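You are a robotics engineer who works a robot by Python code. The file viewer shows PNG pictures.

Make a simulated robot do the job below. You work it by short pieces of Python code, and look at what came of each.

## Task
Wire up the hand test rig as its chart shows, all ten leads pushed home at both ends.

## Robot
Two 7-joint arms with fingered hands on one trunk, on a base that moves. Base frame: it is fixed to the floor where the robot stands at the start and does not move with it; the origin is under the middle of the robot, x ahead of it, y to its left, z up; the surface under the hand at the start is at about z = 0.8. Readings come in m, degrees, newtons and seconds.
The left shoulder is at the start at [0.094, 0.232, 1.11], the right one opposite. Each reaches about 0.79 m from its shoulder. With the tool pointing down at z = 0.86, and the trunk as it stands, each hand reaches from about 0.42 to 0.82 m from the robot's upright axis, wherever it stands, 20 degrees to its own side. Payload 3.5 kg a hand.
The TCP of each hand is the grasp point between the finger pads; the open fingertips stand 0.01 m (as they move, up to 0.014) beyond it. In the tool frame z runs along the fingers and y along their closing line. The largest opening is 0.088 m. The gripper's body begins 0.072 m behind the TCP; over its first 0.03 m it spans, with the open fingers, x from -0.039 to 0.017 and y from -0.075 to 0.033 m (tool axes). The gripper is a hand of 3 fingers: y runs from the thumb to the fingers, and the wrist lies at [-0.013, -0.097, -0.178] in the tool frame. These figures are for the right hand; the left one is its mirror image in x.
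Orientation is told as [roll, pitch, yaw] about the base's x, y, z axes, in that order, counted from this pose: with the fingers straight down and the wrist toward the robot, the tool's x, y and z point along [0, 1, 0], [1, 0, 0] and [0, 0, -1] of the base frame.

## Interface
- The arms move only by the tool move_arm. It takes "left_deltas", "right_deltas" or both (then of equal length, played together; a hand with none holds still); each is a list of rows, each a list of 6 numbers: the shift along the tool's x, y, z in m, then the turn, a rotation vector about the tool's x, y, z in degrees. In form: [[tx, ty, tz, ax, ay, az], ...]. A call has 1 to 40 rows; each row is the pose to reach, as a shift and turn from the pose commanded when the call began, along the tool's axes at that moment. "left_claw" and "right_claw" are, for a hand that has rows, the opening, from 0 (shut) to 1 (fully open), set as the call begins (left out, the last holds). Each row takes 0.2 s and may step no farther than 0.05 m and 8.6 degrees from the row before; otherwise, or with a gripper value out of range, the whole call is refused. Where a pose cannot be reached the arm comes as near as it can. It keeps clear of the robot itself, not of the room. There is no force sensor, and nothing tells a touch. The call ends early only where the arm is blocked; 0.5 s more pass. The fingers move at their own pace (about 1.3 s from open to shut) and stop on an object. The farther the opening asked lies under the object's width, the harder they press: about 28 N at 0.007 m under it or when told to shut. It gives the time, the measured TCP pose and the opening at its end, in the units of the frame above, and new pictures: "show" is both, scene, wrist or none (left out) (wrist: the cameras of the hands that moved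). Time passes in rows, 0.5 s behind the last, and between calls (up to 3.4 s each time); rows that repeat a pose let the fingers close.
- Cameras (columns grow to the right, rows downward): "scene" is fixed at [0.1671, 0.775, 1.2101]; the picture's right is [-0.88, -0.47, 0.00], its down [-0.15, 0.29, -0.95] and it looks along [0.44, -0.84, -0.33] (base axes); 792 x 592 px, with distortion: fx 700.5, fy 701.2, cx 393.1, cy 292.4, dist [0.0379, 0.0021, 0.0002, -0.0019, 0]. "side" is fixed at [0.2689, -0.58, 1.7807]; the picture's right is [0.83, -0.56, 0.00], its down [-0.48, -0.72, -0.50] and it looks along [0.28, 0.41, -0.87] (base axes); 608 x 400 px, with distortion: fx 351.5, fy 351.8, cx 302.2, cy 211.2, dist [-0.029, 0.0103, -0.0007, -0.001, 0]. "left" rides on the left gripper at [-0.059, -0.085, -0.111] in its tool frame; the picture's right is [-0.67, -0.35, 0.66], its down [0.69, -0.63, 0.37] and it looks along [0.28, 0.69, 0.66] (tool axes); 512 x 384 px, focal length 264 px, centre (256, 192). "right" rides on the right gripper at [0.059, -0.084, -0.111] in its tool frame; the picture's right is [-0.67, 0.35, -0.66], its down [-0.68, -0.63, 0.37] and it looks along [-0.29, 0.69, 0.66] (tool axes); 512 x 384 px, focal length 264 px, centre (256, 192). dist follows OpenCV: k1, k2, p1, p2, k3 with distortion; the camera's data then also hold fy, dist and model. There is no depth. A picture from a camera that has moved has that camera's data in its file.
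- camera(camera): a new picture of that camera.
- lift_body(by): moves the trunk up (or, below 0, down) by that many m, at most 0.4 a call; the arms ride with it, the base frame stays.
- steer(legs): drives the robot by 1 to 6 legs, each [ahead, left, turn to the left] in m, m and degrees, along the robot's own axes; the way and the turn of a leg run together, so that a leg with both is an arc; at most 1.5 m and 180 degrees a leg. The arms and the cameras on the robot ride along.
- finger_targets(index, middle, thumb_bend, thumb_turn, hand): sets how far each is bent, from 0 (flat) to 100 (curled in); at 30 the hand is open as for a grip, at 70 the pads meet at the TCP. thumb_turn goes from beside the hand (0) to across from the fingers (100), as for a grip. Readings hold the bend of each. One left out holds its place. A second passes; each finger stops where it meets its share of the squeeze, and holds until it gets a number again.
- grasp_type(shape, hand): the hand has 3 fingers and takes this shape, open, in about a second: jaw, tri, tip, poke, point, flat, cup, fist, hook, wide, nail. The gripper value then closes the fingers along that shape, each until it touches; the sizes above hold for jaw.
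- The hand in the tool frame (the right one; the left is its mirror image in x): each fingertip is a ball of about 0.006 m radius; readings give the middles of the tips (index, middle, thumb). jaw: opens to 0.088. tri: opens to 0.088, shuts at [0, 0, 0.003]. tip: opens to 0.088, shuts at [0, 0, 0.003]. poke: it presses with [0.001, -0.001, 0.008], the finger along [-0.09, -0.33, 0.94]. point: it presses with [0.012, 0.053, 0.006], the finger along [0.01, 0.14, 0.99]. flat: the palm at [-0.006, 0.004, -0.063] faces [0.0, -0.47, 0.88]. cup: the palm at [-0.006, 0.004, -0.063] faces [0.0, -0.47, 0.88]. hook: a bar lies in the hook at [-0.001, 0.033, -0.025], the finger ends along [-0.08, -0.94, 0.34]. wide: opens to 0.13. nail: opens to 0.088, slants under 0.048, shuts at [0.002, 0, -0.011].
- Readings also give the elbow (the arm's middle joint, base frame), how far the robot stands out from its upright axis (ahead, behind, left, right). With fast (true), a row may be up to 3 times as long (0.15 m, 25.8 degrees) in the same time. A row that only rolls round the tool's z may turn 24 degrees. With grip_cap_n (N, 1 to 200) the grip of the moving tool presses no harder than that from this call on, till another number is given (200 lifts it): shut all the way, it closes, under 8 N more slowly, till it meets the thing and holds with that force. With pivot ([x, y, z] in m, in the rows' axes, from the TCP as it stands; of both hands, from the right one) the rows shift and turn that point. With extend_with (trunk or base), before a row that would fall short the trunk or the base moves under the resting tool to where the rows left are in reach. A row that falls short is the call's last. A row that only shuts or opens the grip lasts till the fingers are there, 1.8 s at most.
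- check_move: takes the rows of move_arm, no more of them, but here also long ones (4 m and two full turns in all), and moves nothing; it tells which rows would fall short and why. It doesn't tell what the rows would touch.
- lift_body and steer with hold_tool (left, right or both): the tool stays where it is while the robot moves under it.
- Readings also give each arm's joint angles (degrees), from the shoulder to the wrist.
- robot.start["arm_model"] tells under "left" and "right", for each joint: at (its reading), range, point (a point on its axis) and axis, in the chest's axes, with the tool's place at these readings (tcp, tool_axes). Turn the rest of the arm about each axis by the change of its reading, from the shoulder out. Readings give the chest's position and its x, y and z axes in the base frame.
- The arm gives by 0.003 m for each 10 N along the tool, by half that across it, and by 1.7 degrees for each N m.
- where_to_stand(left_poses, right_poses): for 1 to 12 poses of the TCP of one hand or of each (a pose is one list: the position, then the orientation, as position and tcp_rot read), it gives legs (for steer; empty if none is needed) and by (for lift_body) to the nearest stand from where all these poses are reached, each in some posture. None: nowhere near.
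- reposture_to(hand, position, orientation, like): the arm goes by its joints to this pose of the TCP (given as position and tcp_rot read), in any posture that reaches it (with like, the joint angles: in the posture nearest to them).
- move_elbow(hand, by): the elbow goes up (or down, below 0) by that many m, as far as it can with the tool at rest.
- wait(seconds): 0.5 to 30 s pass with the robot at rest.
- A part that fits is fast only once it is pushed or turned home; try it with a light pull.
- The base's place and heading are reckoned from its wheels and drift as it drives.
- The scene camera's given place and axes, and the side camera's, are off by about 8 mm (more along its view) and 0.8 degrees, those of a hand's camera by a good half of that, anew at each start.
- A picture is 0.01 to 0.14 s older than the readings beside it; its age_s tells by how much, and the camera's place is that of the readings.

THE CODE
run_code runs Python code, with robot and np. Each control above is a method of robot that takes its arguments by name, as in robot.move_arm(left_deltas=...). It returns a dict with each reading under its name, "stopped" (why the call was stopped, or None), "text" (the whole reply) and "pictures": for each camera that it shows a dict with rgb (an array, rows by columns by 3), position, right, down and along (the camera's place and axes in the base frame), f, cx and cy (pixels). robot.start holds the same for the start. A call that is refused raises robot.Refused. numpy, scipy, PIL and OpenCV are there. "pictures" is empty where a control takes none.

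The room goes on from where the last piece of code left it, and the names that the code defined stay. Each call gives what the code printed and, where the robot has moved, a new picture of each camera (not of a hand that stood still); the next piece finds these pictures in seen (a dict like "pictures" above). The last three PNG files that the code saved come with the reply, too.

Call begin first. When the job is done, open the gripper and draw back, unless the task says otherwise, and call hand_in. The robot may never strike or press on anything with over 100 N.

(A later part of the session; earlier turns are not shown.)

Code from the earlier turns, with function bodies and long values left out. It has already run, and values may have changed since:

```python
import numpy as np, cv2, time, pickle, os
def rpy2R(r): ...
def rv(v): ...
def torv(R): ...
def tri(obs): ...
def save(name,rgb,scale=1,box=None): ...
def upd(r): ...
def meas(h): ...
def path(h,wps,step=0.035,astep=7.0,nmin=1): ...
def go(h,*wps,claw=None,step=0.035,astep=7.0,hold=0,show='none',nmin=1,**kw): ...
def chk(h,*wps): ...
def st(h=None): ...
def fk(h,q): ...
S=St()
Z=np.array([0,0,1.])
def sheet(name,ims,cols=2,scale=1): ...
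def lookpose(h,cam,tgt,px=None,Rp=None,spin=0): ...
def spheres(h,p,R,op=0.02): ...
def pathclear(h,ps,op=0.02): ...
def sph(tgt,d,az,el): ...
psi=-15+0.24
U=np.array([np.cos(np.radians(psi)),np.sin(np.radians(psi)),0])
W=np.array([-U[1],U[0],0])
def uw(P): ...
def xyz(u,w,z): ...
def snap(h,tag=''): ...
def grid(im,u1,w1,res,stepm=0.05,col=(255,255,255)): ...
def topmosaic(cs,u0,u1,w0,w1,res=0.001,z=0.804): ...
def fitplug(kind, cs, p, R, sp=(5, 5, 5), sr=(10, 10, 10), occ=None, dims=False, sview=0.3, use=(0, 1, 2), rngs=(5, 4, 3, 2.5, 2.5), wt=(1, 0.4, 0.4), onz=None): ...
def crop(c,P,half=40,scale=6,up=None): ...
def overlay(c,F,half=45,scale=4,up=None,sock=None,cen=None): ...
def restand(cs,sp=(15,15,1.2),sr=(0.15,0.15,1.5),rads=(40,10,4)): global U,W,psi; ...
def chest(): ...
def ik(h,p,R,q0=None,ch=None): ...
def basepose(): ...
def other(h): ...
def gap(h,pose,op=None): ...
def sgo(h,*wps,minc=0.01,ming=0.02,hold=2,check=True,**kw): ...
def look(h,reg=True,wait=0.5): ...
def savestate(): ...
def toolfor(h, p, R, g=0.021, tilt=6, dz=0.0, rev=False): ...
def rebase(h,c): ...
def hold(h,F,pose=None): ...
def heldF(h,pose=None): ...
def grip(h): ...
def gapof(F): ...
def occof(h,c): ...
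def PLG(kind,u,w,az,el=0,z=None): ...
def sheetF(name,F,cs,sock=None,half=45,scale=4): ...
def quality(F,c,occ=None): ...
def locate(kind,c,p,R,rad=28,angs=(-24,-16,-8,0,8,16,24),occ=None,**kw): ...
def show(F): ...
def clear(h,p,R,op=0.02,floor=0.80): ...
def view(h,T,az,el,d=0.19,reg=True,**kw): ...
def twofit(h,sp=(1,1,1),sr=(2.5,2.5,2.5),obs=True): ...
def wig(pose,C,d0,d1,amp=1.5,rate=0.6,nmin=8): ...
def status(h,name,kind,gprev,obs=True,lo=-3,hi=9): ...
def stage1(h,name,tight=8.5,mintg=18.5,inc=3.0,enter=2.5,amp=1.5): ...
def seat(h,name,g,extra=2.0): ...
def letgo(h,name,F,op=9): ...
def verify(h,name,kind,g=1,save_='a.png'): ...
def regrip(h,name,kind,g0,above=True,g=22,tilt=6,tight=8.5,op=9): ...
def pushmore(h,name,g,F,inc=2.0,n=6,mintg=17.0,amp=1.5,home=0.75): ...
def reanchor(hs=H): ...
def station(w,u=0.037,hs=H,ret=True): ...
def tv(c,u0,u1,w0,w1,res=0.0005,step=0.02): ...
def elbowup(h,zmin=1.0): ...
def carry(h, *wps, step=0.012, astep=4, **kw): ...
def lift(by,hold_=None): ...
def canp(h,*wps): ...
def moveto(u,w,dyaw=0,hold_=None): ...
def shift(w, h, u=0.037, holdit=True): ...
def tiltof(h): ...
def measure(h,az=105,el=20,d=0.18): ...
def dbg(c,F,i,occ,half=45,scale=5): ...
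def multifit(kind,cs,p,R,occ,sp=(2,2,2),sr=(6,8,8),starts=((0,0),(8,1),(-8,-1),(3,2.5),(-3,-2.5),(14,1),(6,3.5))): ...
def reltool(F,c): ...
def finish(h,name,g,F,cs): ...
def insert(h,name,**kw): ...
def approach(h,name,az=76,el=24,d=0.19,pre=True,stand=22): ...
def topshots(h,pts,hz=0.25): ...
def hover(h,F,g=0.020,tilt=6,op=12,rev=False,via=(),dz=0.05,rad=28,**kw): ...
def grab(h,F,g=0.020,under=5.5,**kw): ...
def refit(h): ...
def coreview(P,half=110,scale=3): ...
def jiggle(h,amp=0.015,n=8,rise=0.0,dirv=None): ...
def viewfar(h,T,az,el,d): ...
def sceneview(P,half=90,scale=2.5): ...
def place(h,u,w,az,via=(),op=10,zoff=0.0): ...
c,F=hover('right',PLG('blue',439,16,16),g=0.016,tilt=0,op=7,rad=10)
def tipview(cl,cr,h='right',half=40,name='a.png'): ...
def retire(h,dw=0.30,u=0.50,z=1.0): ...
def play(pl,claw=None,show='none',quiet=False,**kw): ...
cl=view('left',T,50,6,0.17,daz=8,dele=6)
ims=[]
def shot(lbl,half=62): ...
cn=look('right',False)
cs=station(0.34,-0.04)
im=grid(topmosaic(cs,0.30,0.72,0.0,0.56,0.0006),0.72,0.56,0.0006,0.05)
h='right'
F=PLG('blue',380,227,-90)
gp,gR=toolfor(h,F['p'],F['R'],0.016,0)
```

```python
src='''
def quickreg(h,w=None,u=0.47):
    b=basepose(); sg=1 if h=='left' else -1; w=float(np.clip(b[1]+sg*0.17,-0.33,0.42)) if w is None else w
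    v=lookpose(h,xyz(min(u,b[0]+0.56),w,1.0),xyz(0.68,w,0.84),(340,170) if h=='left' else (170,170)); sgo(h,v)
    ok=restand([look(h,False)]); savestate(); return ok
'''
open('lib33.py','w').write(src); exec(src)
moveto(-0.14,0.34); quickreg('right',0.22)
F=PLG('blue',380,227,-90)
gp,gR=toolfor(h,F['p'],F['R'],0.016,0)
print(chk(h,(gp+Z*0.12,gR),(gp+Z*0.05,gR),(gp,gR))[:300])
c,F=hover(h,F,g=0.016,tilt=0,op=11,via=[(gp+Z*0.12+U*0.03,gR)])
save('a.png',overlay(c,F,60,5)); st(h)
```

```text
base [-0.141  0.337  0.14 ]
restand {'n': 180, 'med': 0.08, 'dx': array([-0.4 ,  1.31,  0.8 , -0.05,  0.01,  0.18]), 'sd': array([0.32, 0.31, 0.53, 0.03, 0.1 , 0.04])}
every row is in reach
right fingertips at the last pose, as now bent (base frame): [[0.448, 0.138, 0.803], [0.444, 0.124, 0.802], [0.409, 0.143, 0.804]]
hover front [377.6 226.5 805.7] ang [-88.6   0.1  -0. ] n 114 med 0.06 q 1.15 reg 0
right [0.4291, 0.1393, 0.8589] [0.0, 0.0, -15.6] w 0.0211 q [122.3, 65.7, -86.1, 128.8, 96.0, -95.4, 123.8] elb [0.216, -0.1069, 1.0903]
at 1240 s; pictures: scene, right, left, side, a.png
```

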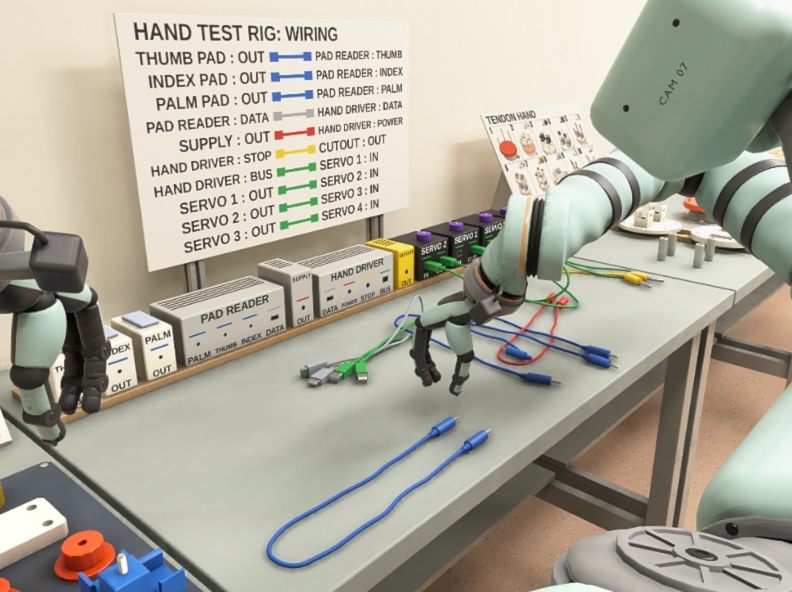

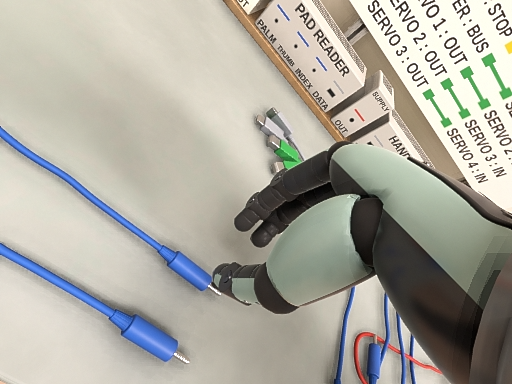

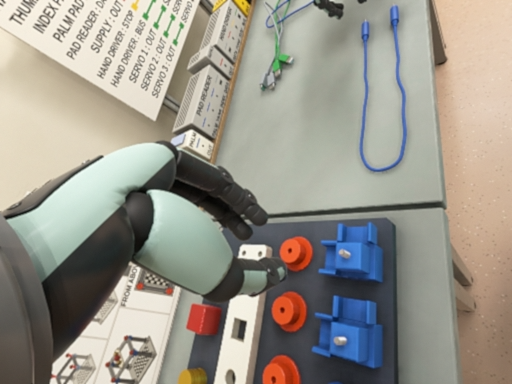

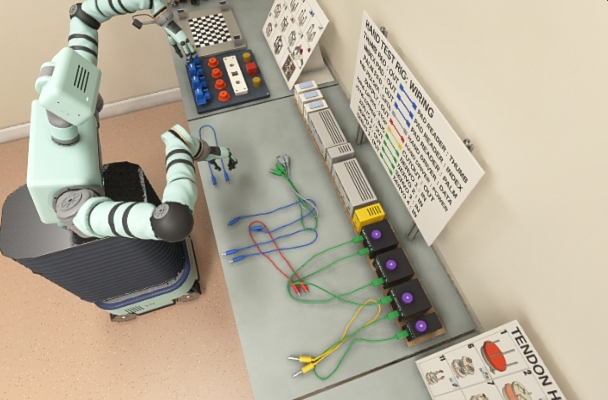

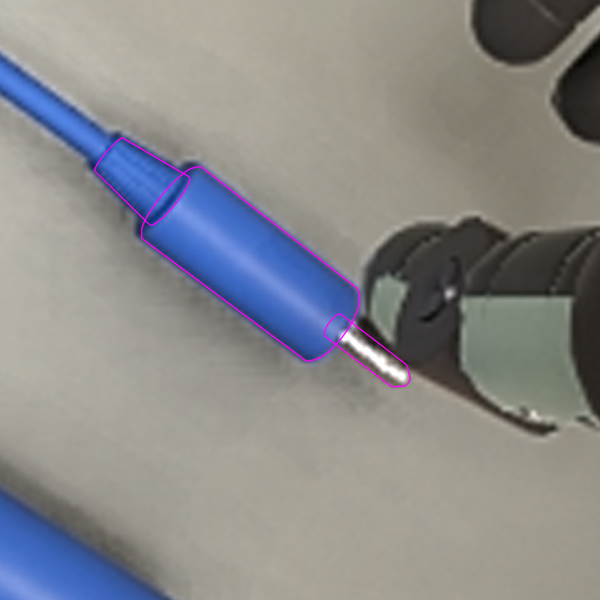

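```python
gp,gR=toolfor(h,F['p'],F['R'],0.019,0); gp[2]=0.8105
# roll so that the thumb goes lower
gR=rv(gR[:,0]*-3)@gR; print('thumb dz',(gR@np.array([0,-0.0117,0]))[2]); gp=gp+ (F['p']-F['R'][:,0]*0.019-(gp+gR[:,2]*0.004))*[1,1,0]
go(h,(gp+Z*0.012,gR),step=0.015); go(h,(gp,gR),step=0.004,hold=1)
print('lag',((meas(h)[0]-gp)*1000).round(1))
cl=view('left',gp,90,16,0.18,daz=4,dele=4); print(uw(cl['position']),cl['reg'])
ims=[]
def shot(lbl,half=35,h='right'):
    c=look(other(h),False,wait=0.5); a,M_=crop(c,S.cmd[h][0],half,200/half,Z); cv2.putText(a,lbl,(5,20),0,0.6,(255,0,0),2); ims.append(a); print(lbl,grip(h),((meas(h)[0]-S.cmd[h][0])*1000).round(1))
shot('open')
go(h,(None,None),claw=9/88,hold=4); shot('9')
go(h,(None,None),claw=5.5/88,hold=4); shot('5.5')
go(h,(gp+Z*0.008,None),step=0.003,hold=1); shot('lift')
sheet('a.png',ims,4)
```

```text
thumb dz -0.0006121641079880422
lag [ 0.2 -0.7  1.7]
!! left err mm [-3.4  9.2  7.5] deg [1.1 0.5 0.5]
STOPPED: stopped in row 13 (left hand): the arm was blocked; the commanded pose is now the measured one time_s: 1244.6
left_position: [0.5356, 0.1846, 0.8528]
left_tcp_rot: [12.3, -37.8, -100.8]
left_gripper_width: 0.0237
left_shape: jaw
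left_bend: [60.0, 59.0, 59.0, 100.0]
left_fingertips: [[-0.0059, 0.017, 0.0026], [0.0091, 0.0184, 0.0032], [-0.0001, -0.0177, 0.0022]]
left_joint angles: [79.9, 49.1, -49.9, 94.8, 120.1, -34.5, -39.7]
left_elbow: [0.4339, 0.6322, 0.8985]
right_position: [0.426, 0.14
Traceback (most recent call last):
  File "code122", line 6, in <module>
    cl=view('left',gp,90,16,0.18,daz=4,dele=4); print(uw(cl['position']),cl['reg'])
RuntimeError: stopped
at 1245 s; pictures: scene, right, left, side
```

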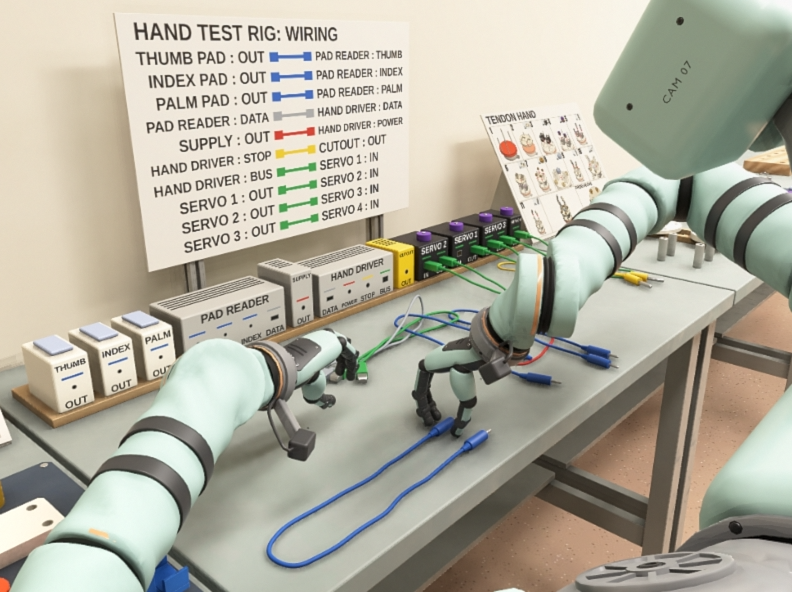

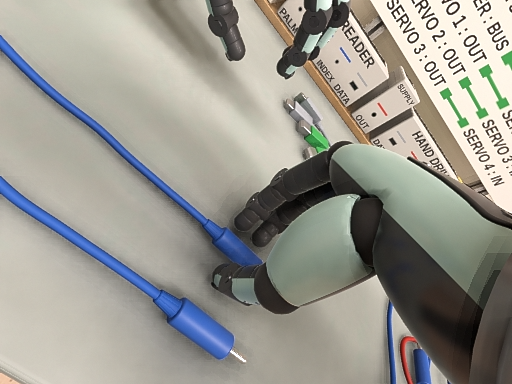

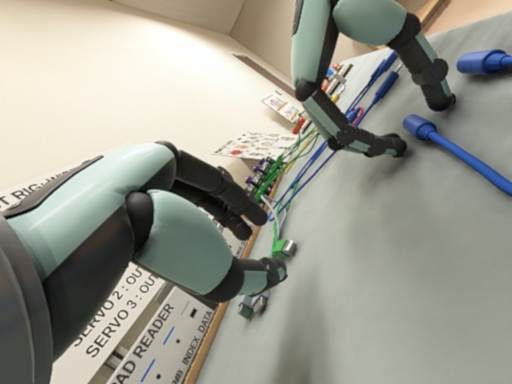

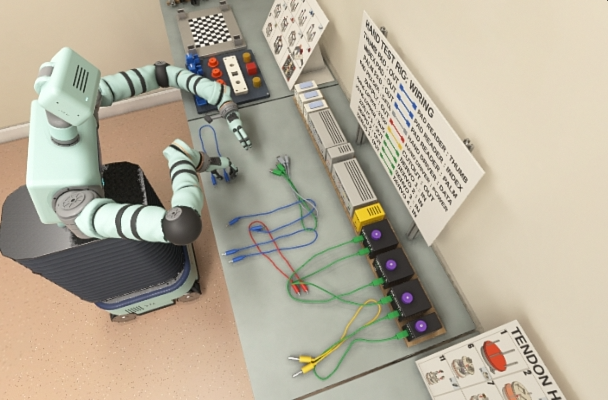

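```python
print(uw(np.array(S.r['left_elbow'])))
go('left',(S.cmd['left'][0]+Z*0.05,None),step=0.01,hold=1); print(S.r['left_elbow']); elbowup('left',1.08)
retire('left',0.42,0.55,1.08); elbowup('left',1.12); st('left')
a=snap('scene'); b=snap('side')
s0=robot.start['pictures']
sheet('a.png',[cv2.resize(np.asarray(x['rgb'])[0:130,150:300],None,fx=5,fy=5,interpolation=cv2.INTER_CUBIC) for x in (s0['side'],b)],2)
sheet('b.png',[cv2.resize(np.asarray(x['rgb'])[440:592,0:240],None,fx=3,fy=3,interpolation=cv2.INTER_CUBIC) for x in (s0['scene'],a)],2)
```

```text
[0.2542 0.7195 0.8985]
[0.4357, 0.6348, 0.9293]
elbow left 0.9293 -> 1.0144 None
elbow left 1.1031 -> 1.1063 None
left [0.5904, 0.6273, 1.0811] [-0.2, 0.1, -65.1] w 0.0237 q [128.9, 95.6, -75.3, 69.5, 163.2, -114.6, 1.4] elb [0.3213, 0.7772, 1.1063]
at 1252 s; pictures: scene, left, side, a.png, b.png
```

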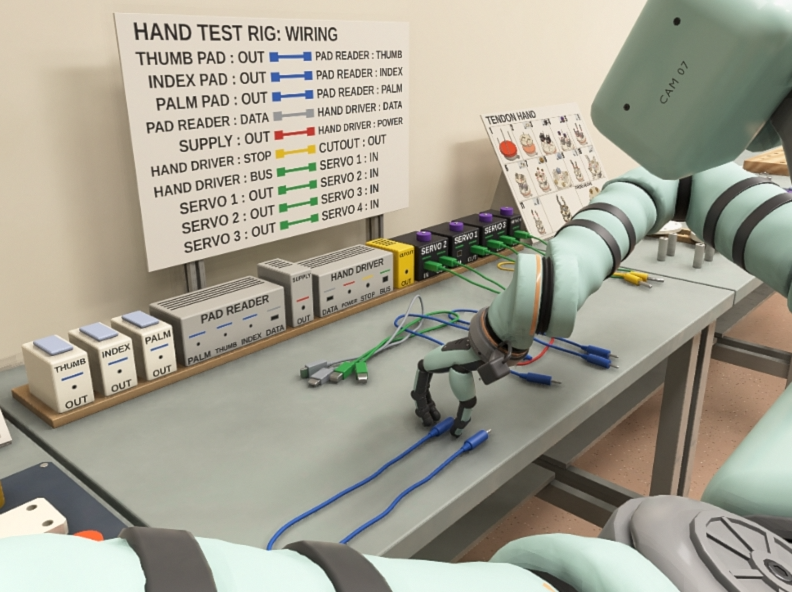

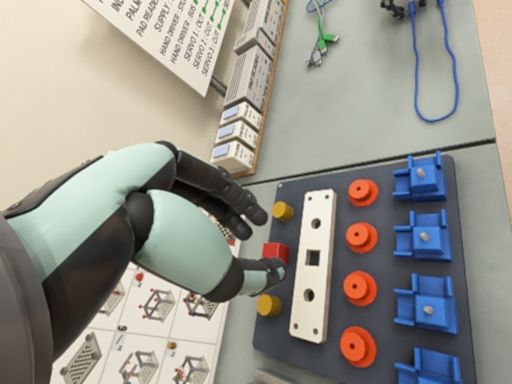

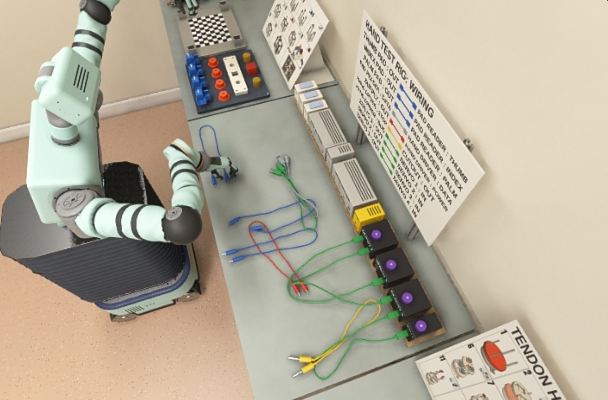

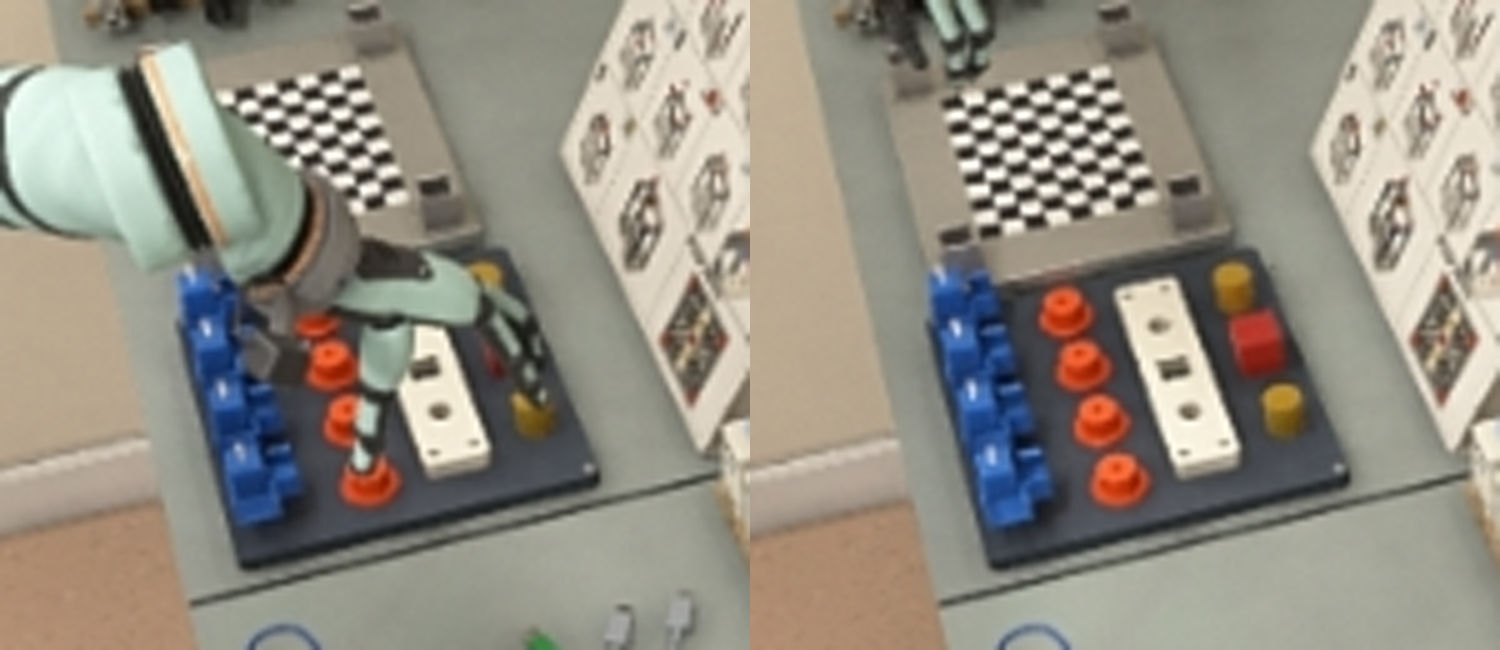

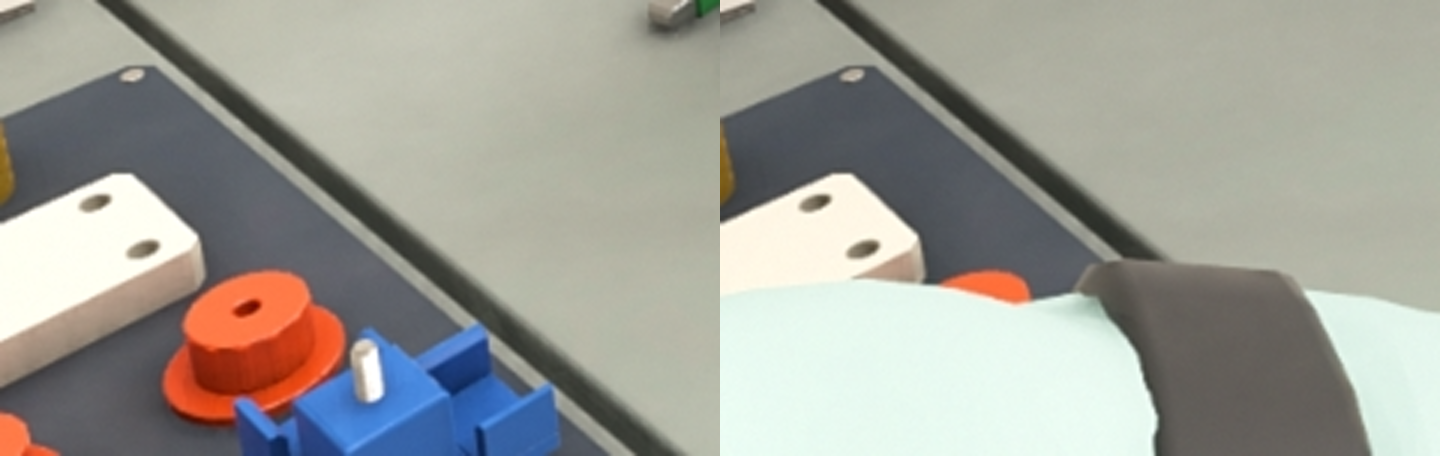

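```python
q=[79.9,49.1,-49.9,94.8,120.1,-34.5,-39.7]; cp,cR=chest(); p_,R_,pts=fk('left',q)
print([ (uw(cp+cR@x)*1000).round(0).tolist() for x in pts], uw(cp+cR@p_))
cl=look('left',False)
P,e=tri([(cl,(423,173)),(a0:=dict(s0['scene']),(122,553))]); print(uw(P),e)
print(robot.start['arm_model']['left']['range'])
```

```text
[[-24.0, 515.0, 973.0], [-0.0, 578.0, 980.0], [70.0, 627.0, 954.0], [253.0, 721.0, 897.0], [326.0, 659.0, 904.0], [430.0, 499.0, 936.0], [444.0, 447.0, 922.0]] [0.471  0.3166 0.8562]
[0.3587 0.6268 0.8907] [1.9, 3.7]
[[-66.0, 170.0], [-23.0, 147.0], [-147.0, 147.0], [2.0, 144.0], [-164.0, 164.0], [-164.0, 164.0], [-172.0, 172.0]]
at 1252 s; pictures: scene, side
```

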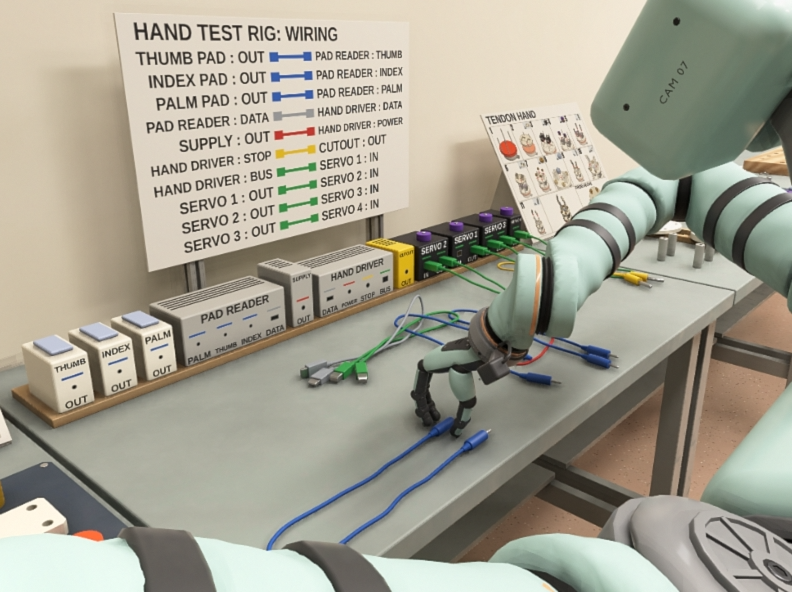

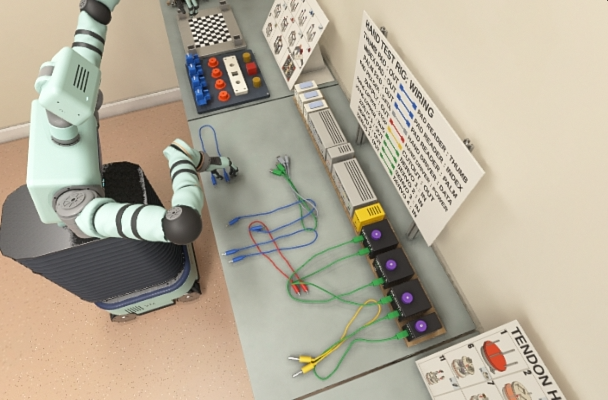

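```python
src='''
BOXES=np.array([[0.30,0.95,-2,2,0,0.80],[0.325,0.43,0.585,0.95,0,0.892],[0.32,0.69,0.575,2,0,0.862],[0.30,0.95,0.93,2,0,0.93],[0.40,0.54,-0.70,-0.54,0,0.862],[0.30,0.95,-2,-0.72,0,0.87],
   [0.7149,0.95,-0.46,0.54,0,0.895],[0.85,0.95,-2,2,0,1.30]])
def envdist(C):
    q=uw(C); lo=BOXES[:,0::2]; hi=BOXES[:,1::2]
    d=np.linalg.norm(np.maximum(np.maximum(lo[None]-q[:,None],q[:,None]-hi[None]),0),axis=2).min(1)
    u,w,z=q.T; de=np.hypot(np.maximum(((0.72+(z-0.8)*0.54)-u)*0.88,0),np.maximum(np.minimum(w+0.47,0.56-w),0)); de=np.where(z>1.15,1,de)
    return np.minimum(d,de)
def armballs(pts):
    C=[];r=[]
    for a,b,ra,rb in ((2,3,.058,.062),(3,4,.062,.052),(4,5,.052,.052),(5,6,.052,.05)):
        for t in np.linspace(0,1,5): C.append(pts[a]*(1-t)+pts[b]*t); r.append(ra*(1-t)+rb*t)
    return np.array(C),np.array(r)
def armnow(h):
    cp,cR=chest(); return [cp+cR@x for x in fk(h,S.r[h+'_joint angles'])[2]]
def armclear(h,ps=None,every=2):
    C,r=armballs(armnow(h))
    if ps is None: return float((envdist(C)-r).min())
    q=None; out=[]
    for p,R in ps[every-1::every]+[ps[-1]]:
        q,e,pts=ik(h,p,R,q); C,r=armballs(pts); out.append(float((envdist(C)-r).min()))
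    return min(out)
def ago(h,*wps,claw=None,step=0.035,astep=7.0,hold=0,amin=0.015,**kw):
    ps=path(h,wps,step,astep); first=True
    while ps:
        n=len(ps) if armclear(h,ps,3)>0.075 else 3
        if n==3 and armclear(h,ps[:3],1)<0.04:
            upd(robot.move_elbow(hand=h,by=0.08)); a=armclear(h,ps[:3],1)
            if a<amin and a<armclear(h)-0.002: raise RuntimeError('arm clearance %.3f'%a)
        part,ps=ps[:n],ps[n:]
        r=play({h:part+([part[-1]]*hold if not ps else [])},{h:claw} if first else None,**kw); first=False
    return r
def clear(h,p,R,op=0.02,floor=0.80):
    C,r=spheres(h,p,R,op); d=envdist(C)-r; m=round(float(d.min()),3); return m,m,m
def sgo(h,*wps,minc=0.01,ming=0.02,hold=2,check=True,**kw):
    ps=path(h,wps,kw.get('step',0.035),kw.get('astep',7.0)); c=pathclear(h,ps); g=min(gap(h,q) for q in ps)
    if c.min()<min(minc,clear(h,*S.cmd[h])[0]-0.001) or g<ming: raise RuntimeError('clearance %s gap %.3f'%(c,g))
    if check:
        t=chk(h,*wps)
        if 'every row' not in t: raise RuntimeError(t[:500])
    return ago(h,*wps,hold=hold,**kw)
def findview(h,T,az,el,d=0.19,daz=8,dele=6,n=600,seed=0,minc=0.02,ming=0.035,opose=None,ntry=10,pxs=None):
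    rg=np.random.default_rng(seed); C=[]; sg=1 if h=='left' else -1
    for k in range(n):
        a=az+rg.uniform(-daz,daz); e=el+rg.uniform(-dele,dele); dd=d*rg.uniform(0.92,1.2)
        px=[(rg.uniform(90,200),rg.uniform(90,290)),(rg.uniform(150,330),rg.uniform(70,125))][k%3==0]
        if h=='left': px=(512-px[0],px[1])
        pose=lookpose(h,sph(T,dd,a,e),T,px,rpy2R([0,0,psi-sg*40]),rg.uniform(-70,70))
        c=clear(h,*pose); g=gap(h,pose,opose)
        if min(c)<minc or g<ming: continue
        cost=dd/d*2+np.linalg.norm(torv(pose[1].T@S.cmd[h][1]))/70+abs(a-az)/25+abs(e-el)/25+0.004/min(min(c),0.05)
        C.append((cost,pose))
    C.sort(key=lambda x:x[0]); D=[]
    for cost,pose in C[:30]:
        q,e,pts=ik(h,*pose); Cb,r=armballs(pts); a=float((envdist(Cb)-r).min())
        if a>0.02 and e<3 and q[3]<138: D.append((cost+0.02/min(a,0.08),pose))
    D.sort(key=lambda x:x[0])
    for cost,pose in D[:ntry]:
        for wps in ([pose],[(S.cmd[h][0]+Z*0.04-U*0.05+W*sg*0.02,None),(pose[0]+Z*0.03-U*0.05+W*sg*0.02,pose[1]),pose]):
            ps=path(h,wps)
            if pathclear(h,ps).min()<minc*0.7 or min(gap(h,q,opose) for q in ps)<min(ming*0.7,gap(h,S.cmd[h],opose)-0.002): continue
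            if 'every row' in chk(h,*wps): return wps
            break
    raise RuntimeError('no view (%d, %d candidates)'%(len(C),len(D)))
def view(h,T,az,el,d=0.19,reg=True,**kw):
    for k,(dd,de) in enumerate(((1,0),(1.1,4),(1.25,8))):
        try: wps=findview(h,T,az,el+de,d*dd,seed=k,**kw); break
        except RuntimeError as e:
            if k==2: raise
    ago(h,*wps,hold=1); return look(h,reg)
'''
open('lib34.py','w').write(src); exec(src)
C_,r_=armballs([cp+cR@x for x in pts]); print('blocked pose clearance',(envdist(C_)-r_).min(), 'now',armclear('left'),armclear('right'))
t0=time.time(); cl=view('left',gp,90,24,0.18,daz=5,dele=4); print(uw(cl['position']),cl['reg'],armclear('left'),time.time()-t0)
ims=[]
def shot(lbl,half=35,h='right'):
    c=look(other(h),False,wait=0.5); a,M_=crop(c,S.cmd[h][0],half,200/half,Z); cv2.putText(a,lbl,(5,20),0,0.6,(255,0,0),2); ims.append(a); print(lbl,grip(h),((meas(h)[0]-S.cmd[h][0])*1000).round(1))
shot('open')
go(h,(None,None),claw=9/88,hold=4); shot('9')
go(h,(None,None),claw=5.5/88,hold=4); shot('5.5')
go(h,(gp+Z*0.008,None),step=0.003,hold=1); shot('lift')
sheet('a.png',ims,4)
```

```text
blocked pose clearance -0.039744181563621535 now 0.2098566053232918 0.09581330880053866
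[0.3763 0.4288 0.9063] {'n': 75, 'med': 0.08, 'dx': array([ 1.71, -1.45, -0.38,  0.04, -0.06, -0.01]), 'sd': array([0.64, 0.6 , 0.69, 0.07, 0.11, 0.11])} 0.05945481016939088 9.915313482284546
open (0.0235, [[5.0, 17.6, 3.2], [-10.3, 16.9, 2.9], [-0.1, -18.3, 1.8]], [60.0, 60.0, 59.0, 100.0]) [ 0.6 -1.3  1. ]
9 (0.0102, [[5.1, 7.5, 2.9], [-8.6, 9.7, 2.5], [0.7, -9.8, 1.8]], [69.0, 68.0, 65.0, 100.0]) [ 0.5 -1.1  1.4]
5.5 (0.0067, [[5.3, 8.2, 3.0], [-9.1, 8.6, 3.1], [0.0, -11.5, 1.9]], [68.0, 68.0, 66.0, 100.0]) [-0.  -1.8  1.1]
lift (0.006, [[4.8, 7.5, 3.2], [-10.5, 9.2, 3.1], [0.0, -9.2, 1.5]], [69.0, 68.0, 66.0, 100.0]) [-0.   0.2  2.3]
at 1268 s; pictures: scene, right, left, side, a.png
```

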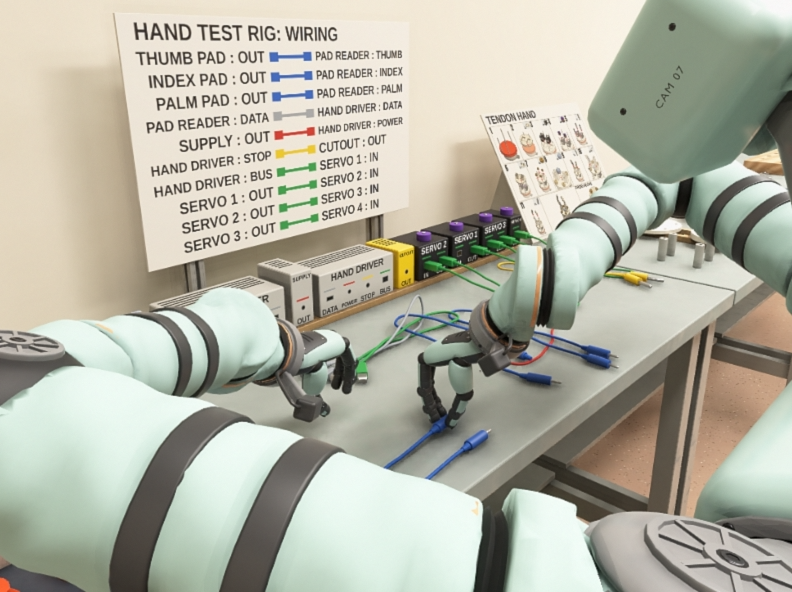

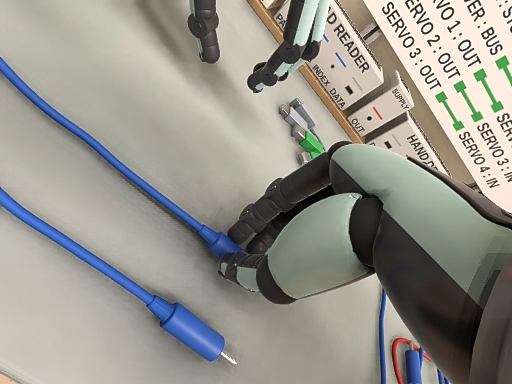

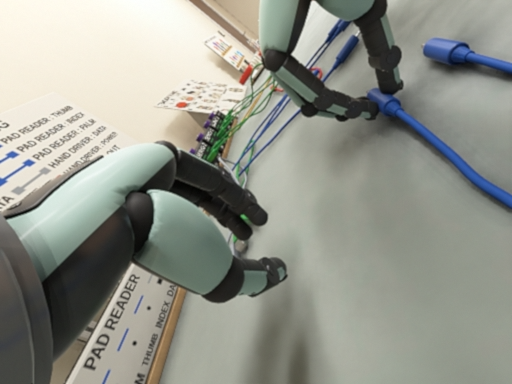

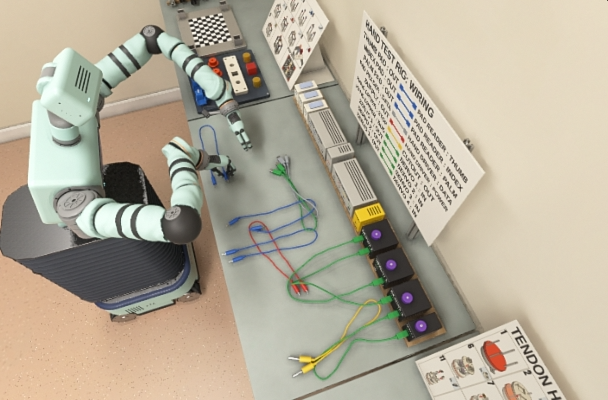

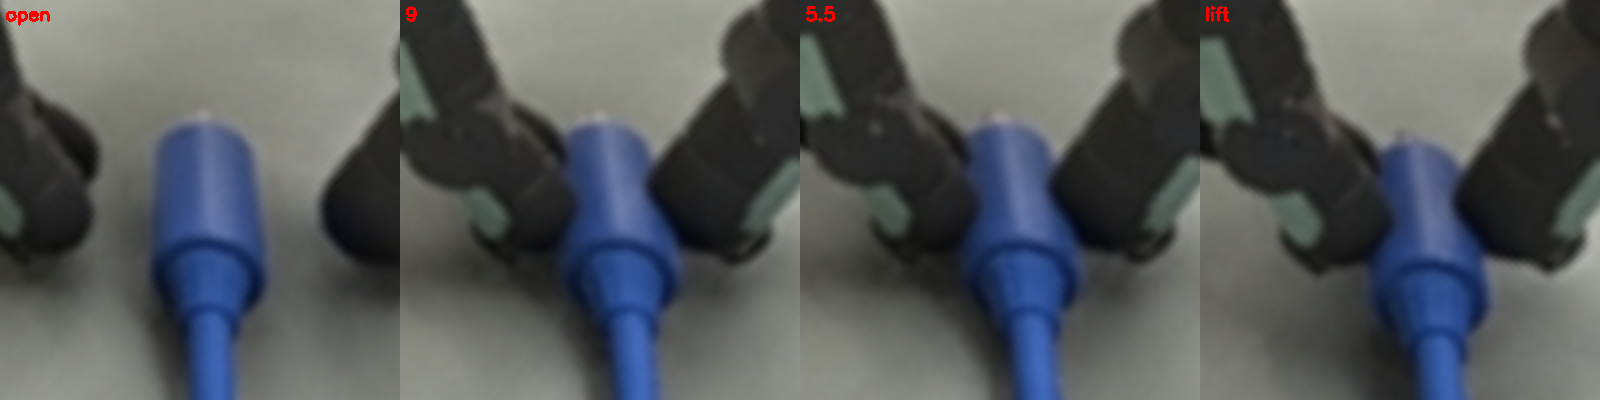

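```python
go(h,(gp+Z*0.002,None),step=0.003,hold=1); go(h,(None,None),claw=22/88,hold=4)
ims=[]; cams=[]
def shot2(lbl,P,half=35,h='right'):
    c=look(other(h),False,wait=0.5); cams.append(c); a,M_=crop(c,P,half,200/half,Z); cv2.putText(a,lbl,(5,20),0,0.6,(255,0,0),2)
    for y in range(0,400,40): cv2.line(a,(0,y),(400,y),(255,255,0),1)
    ims.append(a); print(lbl,grip(h),((meas(h)[0]-S.cmd[h][0])*1000).round(1),S.r[h+'_position'][2])
for dz in (2,0,-1.5,-3,-4.5):
    go(h,(gp+Z*dz/1000,None),step=0.002,hold=1); shot2('%.1f'%dz,gp)
go(h,(gp,None),step=0.002,hold=1)
sheet('a.png',ims,5)
```

```text
2.0 (0.0223, [[5.8, 15.8, 3.4], [-10.7, 17.2, 3.0], [-0.5, -18.4, 1.6]], [61.0, 60.0, 60.0, 100.0]) [0.5 0.8 1.3] 0.8138
0.0 (0.0223, [[5.8, 15.8, 3.4], [-10.7, 17.2, 3.0], [-0.5, -18.4, 1.6]], [61.0, 60.0, 60.0, 100.0]) [ 0.6 -1.4  1.1] 0.8116
-1.5 (0.0226, [[5.8, 15.8, 3.4], [-10.7, 17.2, 3.0], [-0.5, -18.4, 1.6]], [61.0, 60.0, 60.0, 100.0]) [-0.   0.7  1.6] 0.8106
-3.0 (0.0224, [[5.8, 15.8, 3.4], [-10.7, 17.2, 3.0], [-0.6, -17.2, 1.9]], [61.0, 60.0, 60.0, 100.0]) [0.9 0.6 3.7] 0.8112
-4.5 (0.0229, [[5.8, 15.8, 3.4], [-10.7, 17.2, 3.0], [-0.6, -17.2, 1.9]], [61.0, 60.0, 60.0, 100.0]) [0.7 0.8 4.4] 0.8104
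at 1278 s; pictures: scene, right, side, a.png
```

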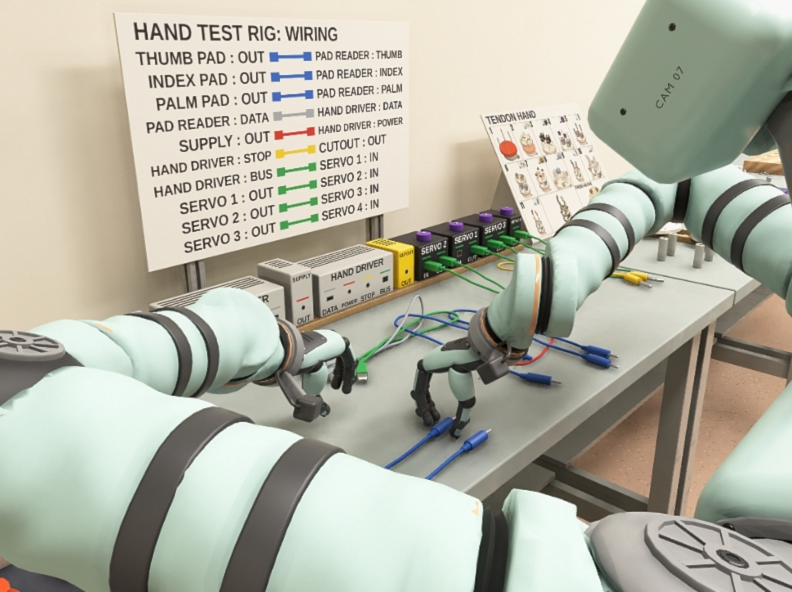

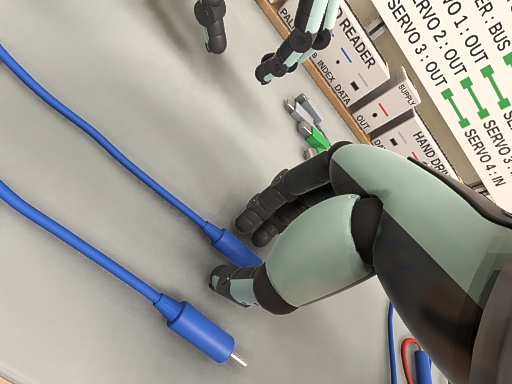

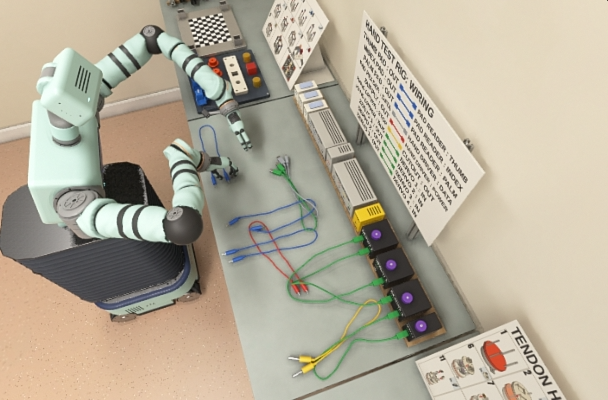

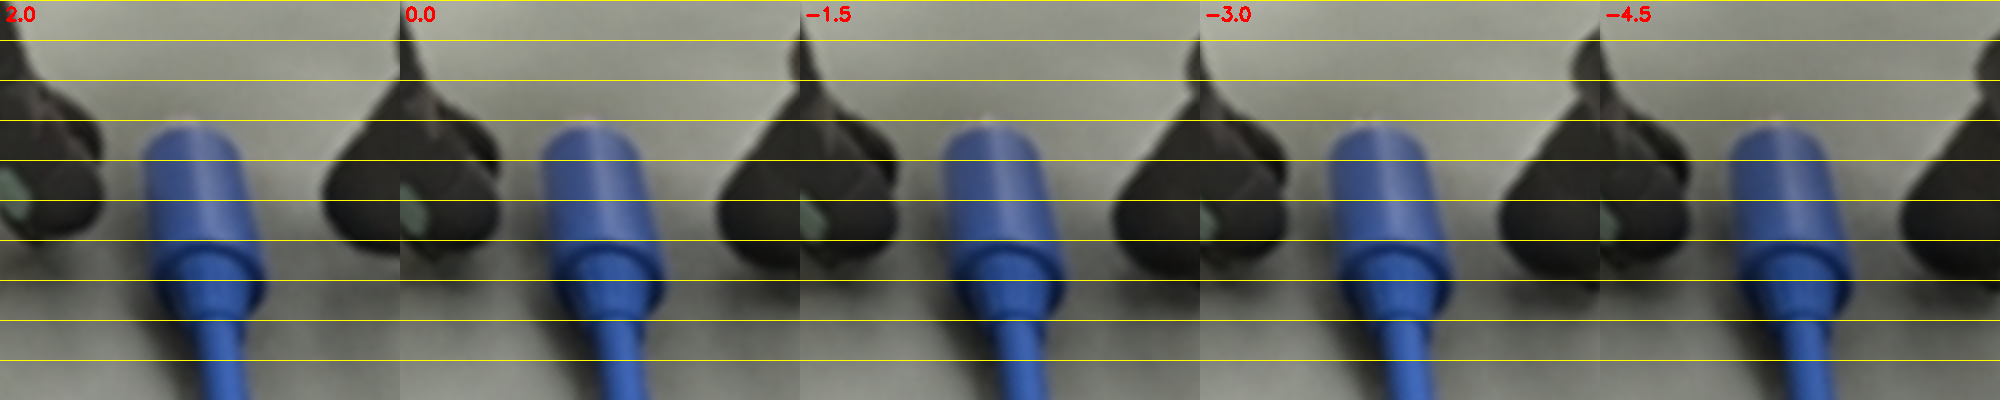

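```python
ims=[]
go(h,(gp-Z*0.0016,None),step=0.002,hold=1); shot('open')
go(h,(None,None),claw=0,hold=8,grip_cap_n=4); shot('cap4')
go(h,(gp+Z*0.008,None),step=0.003,hold=1); shot('lift')
upd(robot.wait(seconds=5)); shot('wait5')
sheet('a.png',ims,4)
```

```text
open (0.0225, [[5.8, 15.8, 3.4], [-10.7, 17.2, 3.0], [0.4, -18.4, 2.6]], [61.0, 60.0, 60.0, 100.0]) [0.4 0.1 3. ]
cap4 (0.0057, [[4.7, 8.8, 3.7], [-9.8, 8.9, 3.4], [0.2, -10.9, 3.1]], [67.0, 67.0, 67.0, 100.0]) [0.4 0.1 2.7]
lift (0.006, [[4.7, 8.8, 3.7], [-9.8, 8.9, 3.4], [0.2, -10.9, 3.1]], [67.0, 68.0, 67.0, 100.0]) [-0.5 -0.1  2.5]
wait5 (0.0063, [[4.7, 8.8, 3.7], [-9.8, 8.9, 3.4], [0.2, -10.9, 3.1]], [67.0, 67.0, 67.0, 100.0]) [-0.5 -0.1  2.4]
at 1289 s; pictures: scene, right, side, a.png
```

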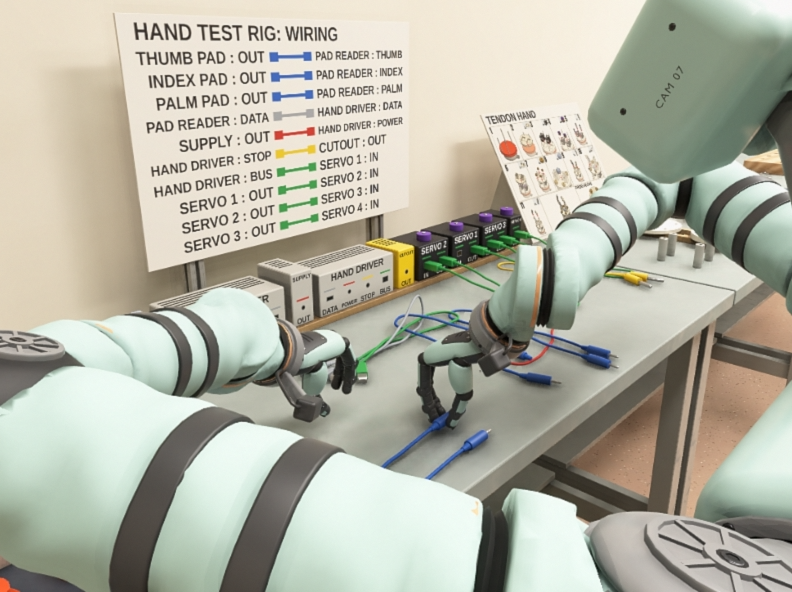

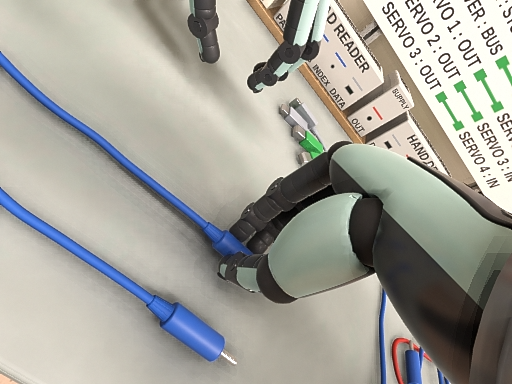

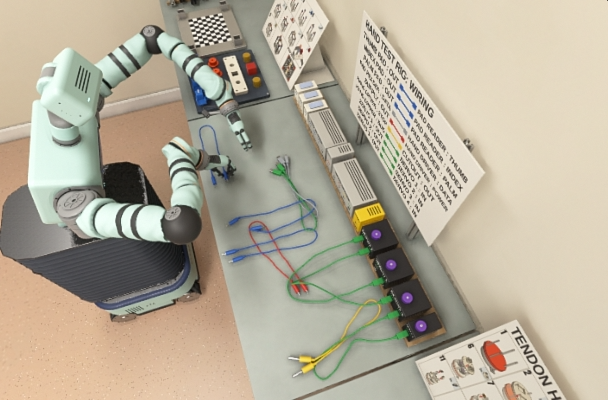

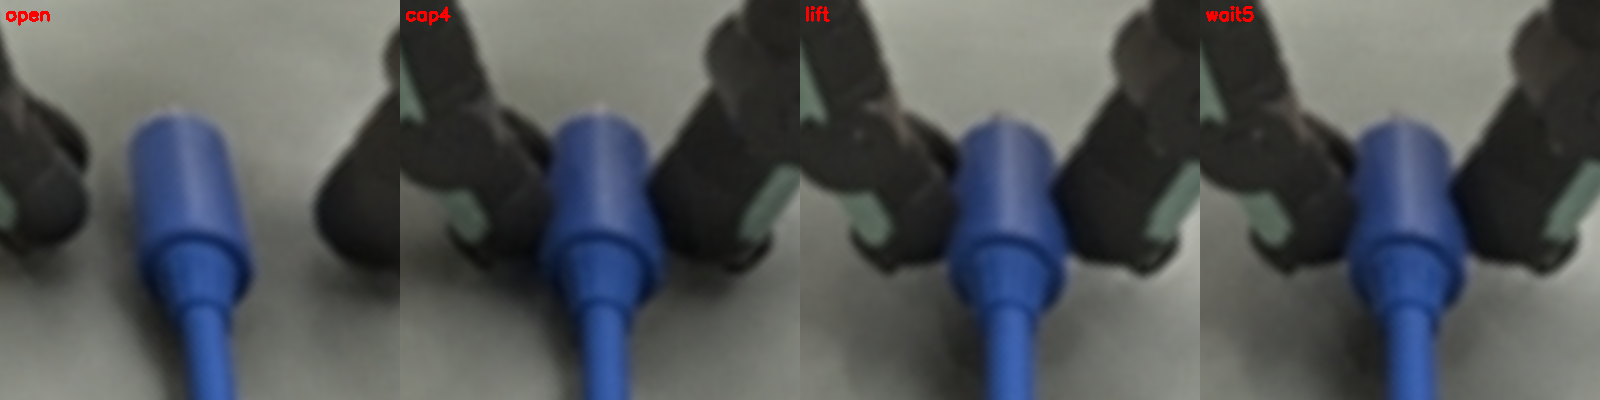

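```python
ims=[]
def meas2(h,F0=None):
    c=look(h); rebase(h,c); ca=look(other(h),wait=0); F0=F0 or heldF(h)
    F=fitplug(F0['kind'],[c,ca],F0['p'],F0['R'],sp=(3,3,3),sr=(6,6,6),occ=occof(h,c),rngs=(5,4,3,2.5,2.5)); hold(h,F); print(show(F),'inhand',(S.held[h]['p']*1000).round(1),'tilt %.1f'%tiltof(h),'axis z at tcp %.1f'%((S.held[h]['p']-S.held[h]['R'][:,0]*abs(S.held[h]['p'][0]))[2]*1000),[x['reg']['n'] for x in (c,ca)]); return F,[c,ca]
F1,cs=meas2(h,dict(F,p=F['p']+Z*0.009)); sheetF('b.png',F1,cs)
for cap in (8,14):
    go(h,(None,None),claw=0,hold=4,grip_cap_n=cap); shot('cap%d'%cap); F1,cs=meas2(h); upd(robot.wait(seconds=4)); shot('wait')
sheet('a.png',ims,4)
```

```text
front [377.7 227.2 815.1] ang [-88.2   1.2  -0. ] n 116 med 0.10 q  inhand [-17.3  -0.4   4.9] tilt -1.0 axis z at tcp 5.2 [0, 75]
cap8 (0.0059, [[4.9, 8.4, 2.3], [-9.8, 8.9, 3.4], [0.2, -10.9, 3.1]], [67.0, 67.0, 67.0, 100.0]) [-0.8  1.   0.9]
front [377.8 227.4 814.4] ang [-88.4   0.   -0. ] n 116 med 0.15 q  inhand [-17.1  -0.3   5.7] tilt 0.2 axis z at tcp 5.6 [0, 75]
wait (0.0051, [[4.9, 8.4, 2.3], [-9.7, 8.2, 3.2], [0.2, -10.9, 3.1]], [68.0, 68.0, 68.0, 100.0]) [-0.8  1.   0.9]
cap14 (0.0045, [[4.9, 8.4, 2.3], [-9.7, 8.2, 3.2], [0.4, -9.7, 3.3]], [68.0, 68.0, 67.0, 100.0]) [-0.8  1.   0.9]
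front [377.9 227.4 814.3] ang [-87.5   0.5  -0. ] n 109 med 0.16 q  inhand [-17.1  -0.2   5.8] tilt -0.2 axis z at tcp 5.8 [0, 75]
wait (0.0041, [[4.9, 8.4, 2.3], [-9.9, 7.5, 2.8], [0.4, -9.7, 3.3]], [68.0, 69.0, 67.0, 100.0]) [-0.8  1.   0.9]
at 1303 s; pictures: scene, side, b.png, a.png
```

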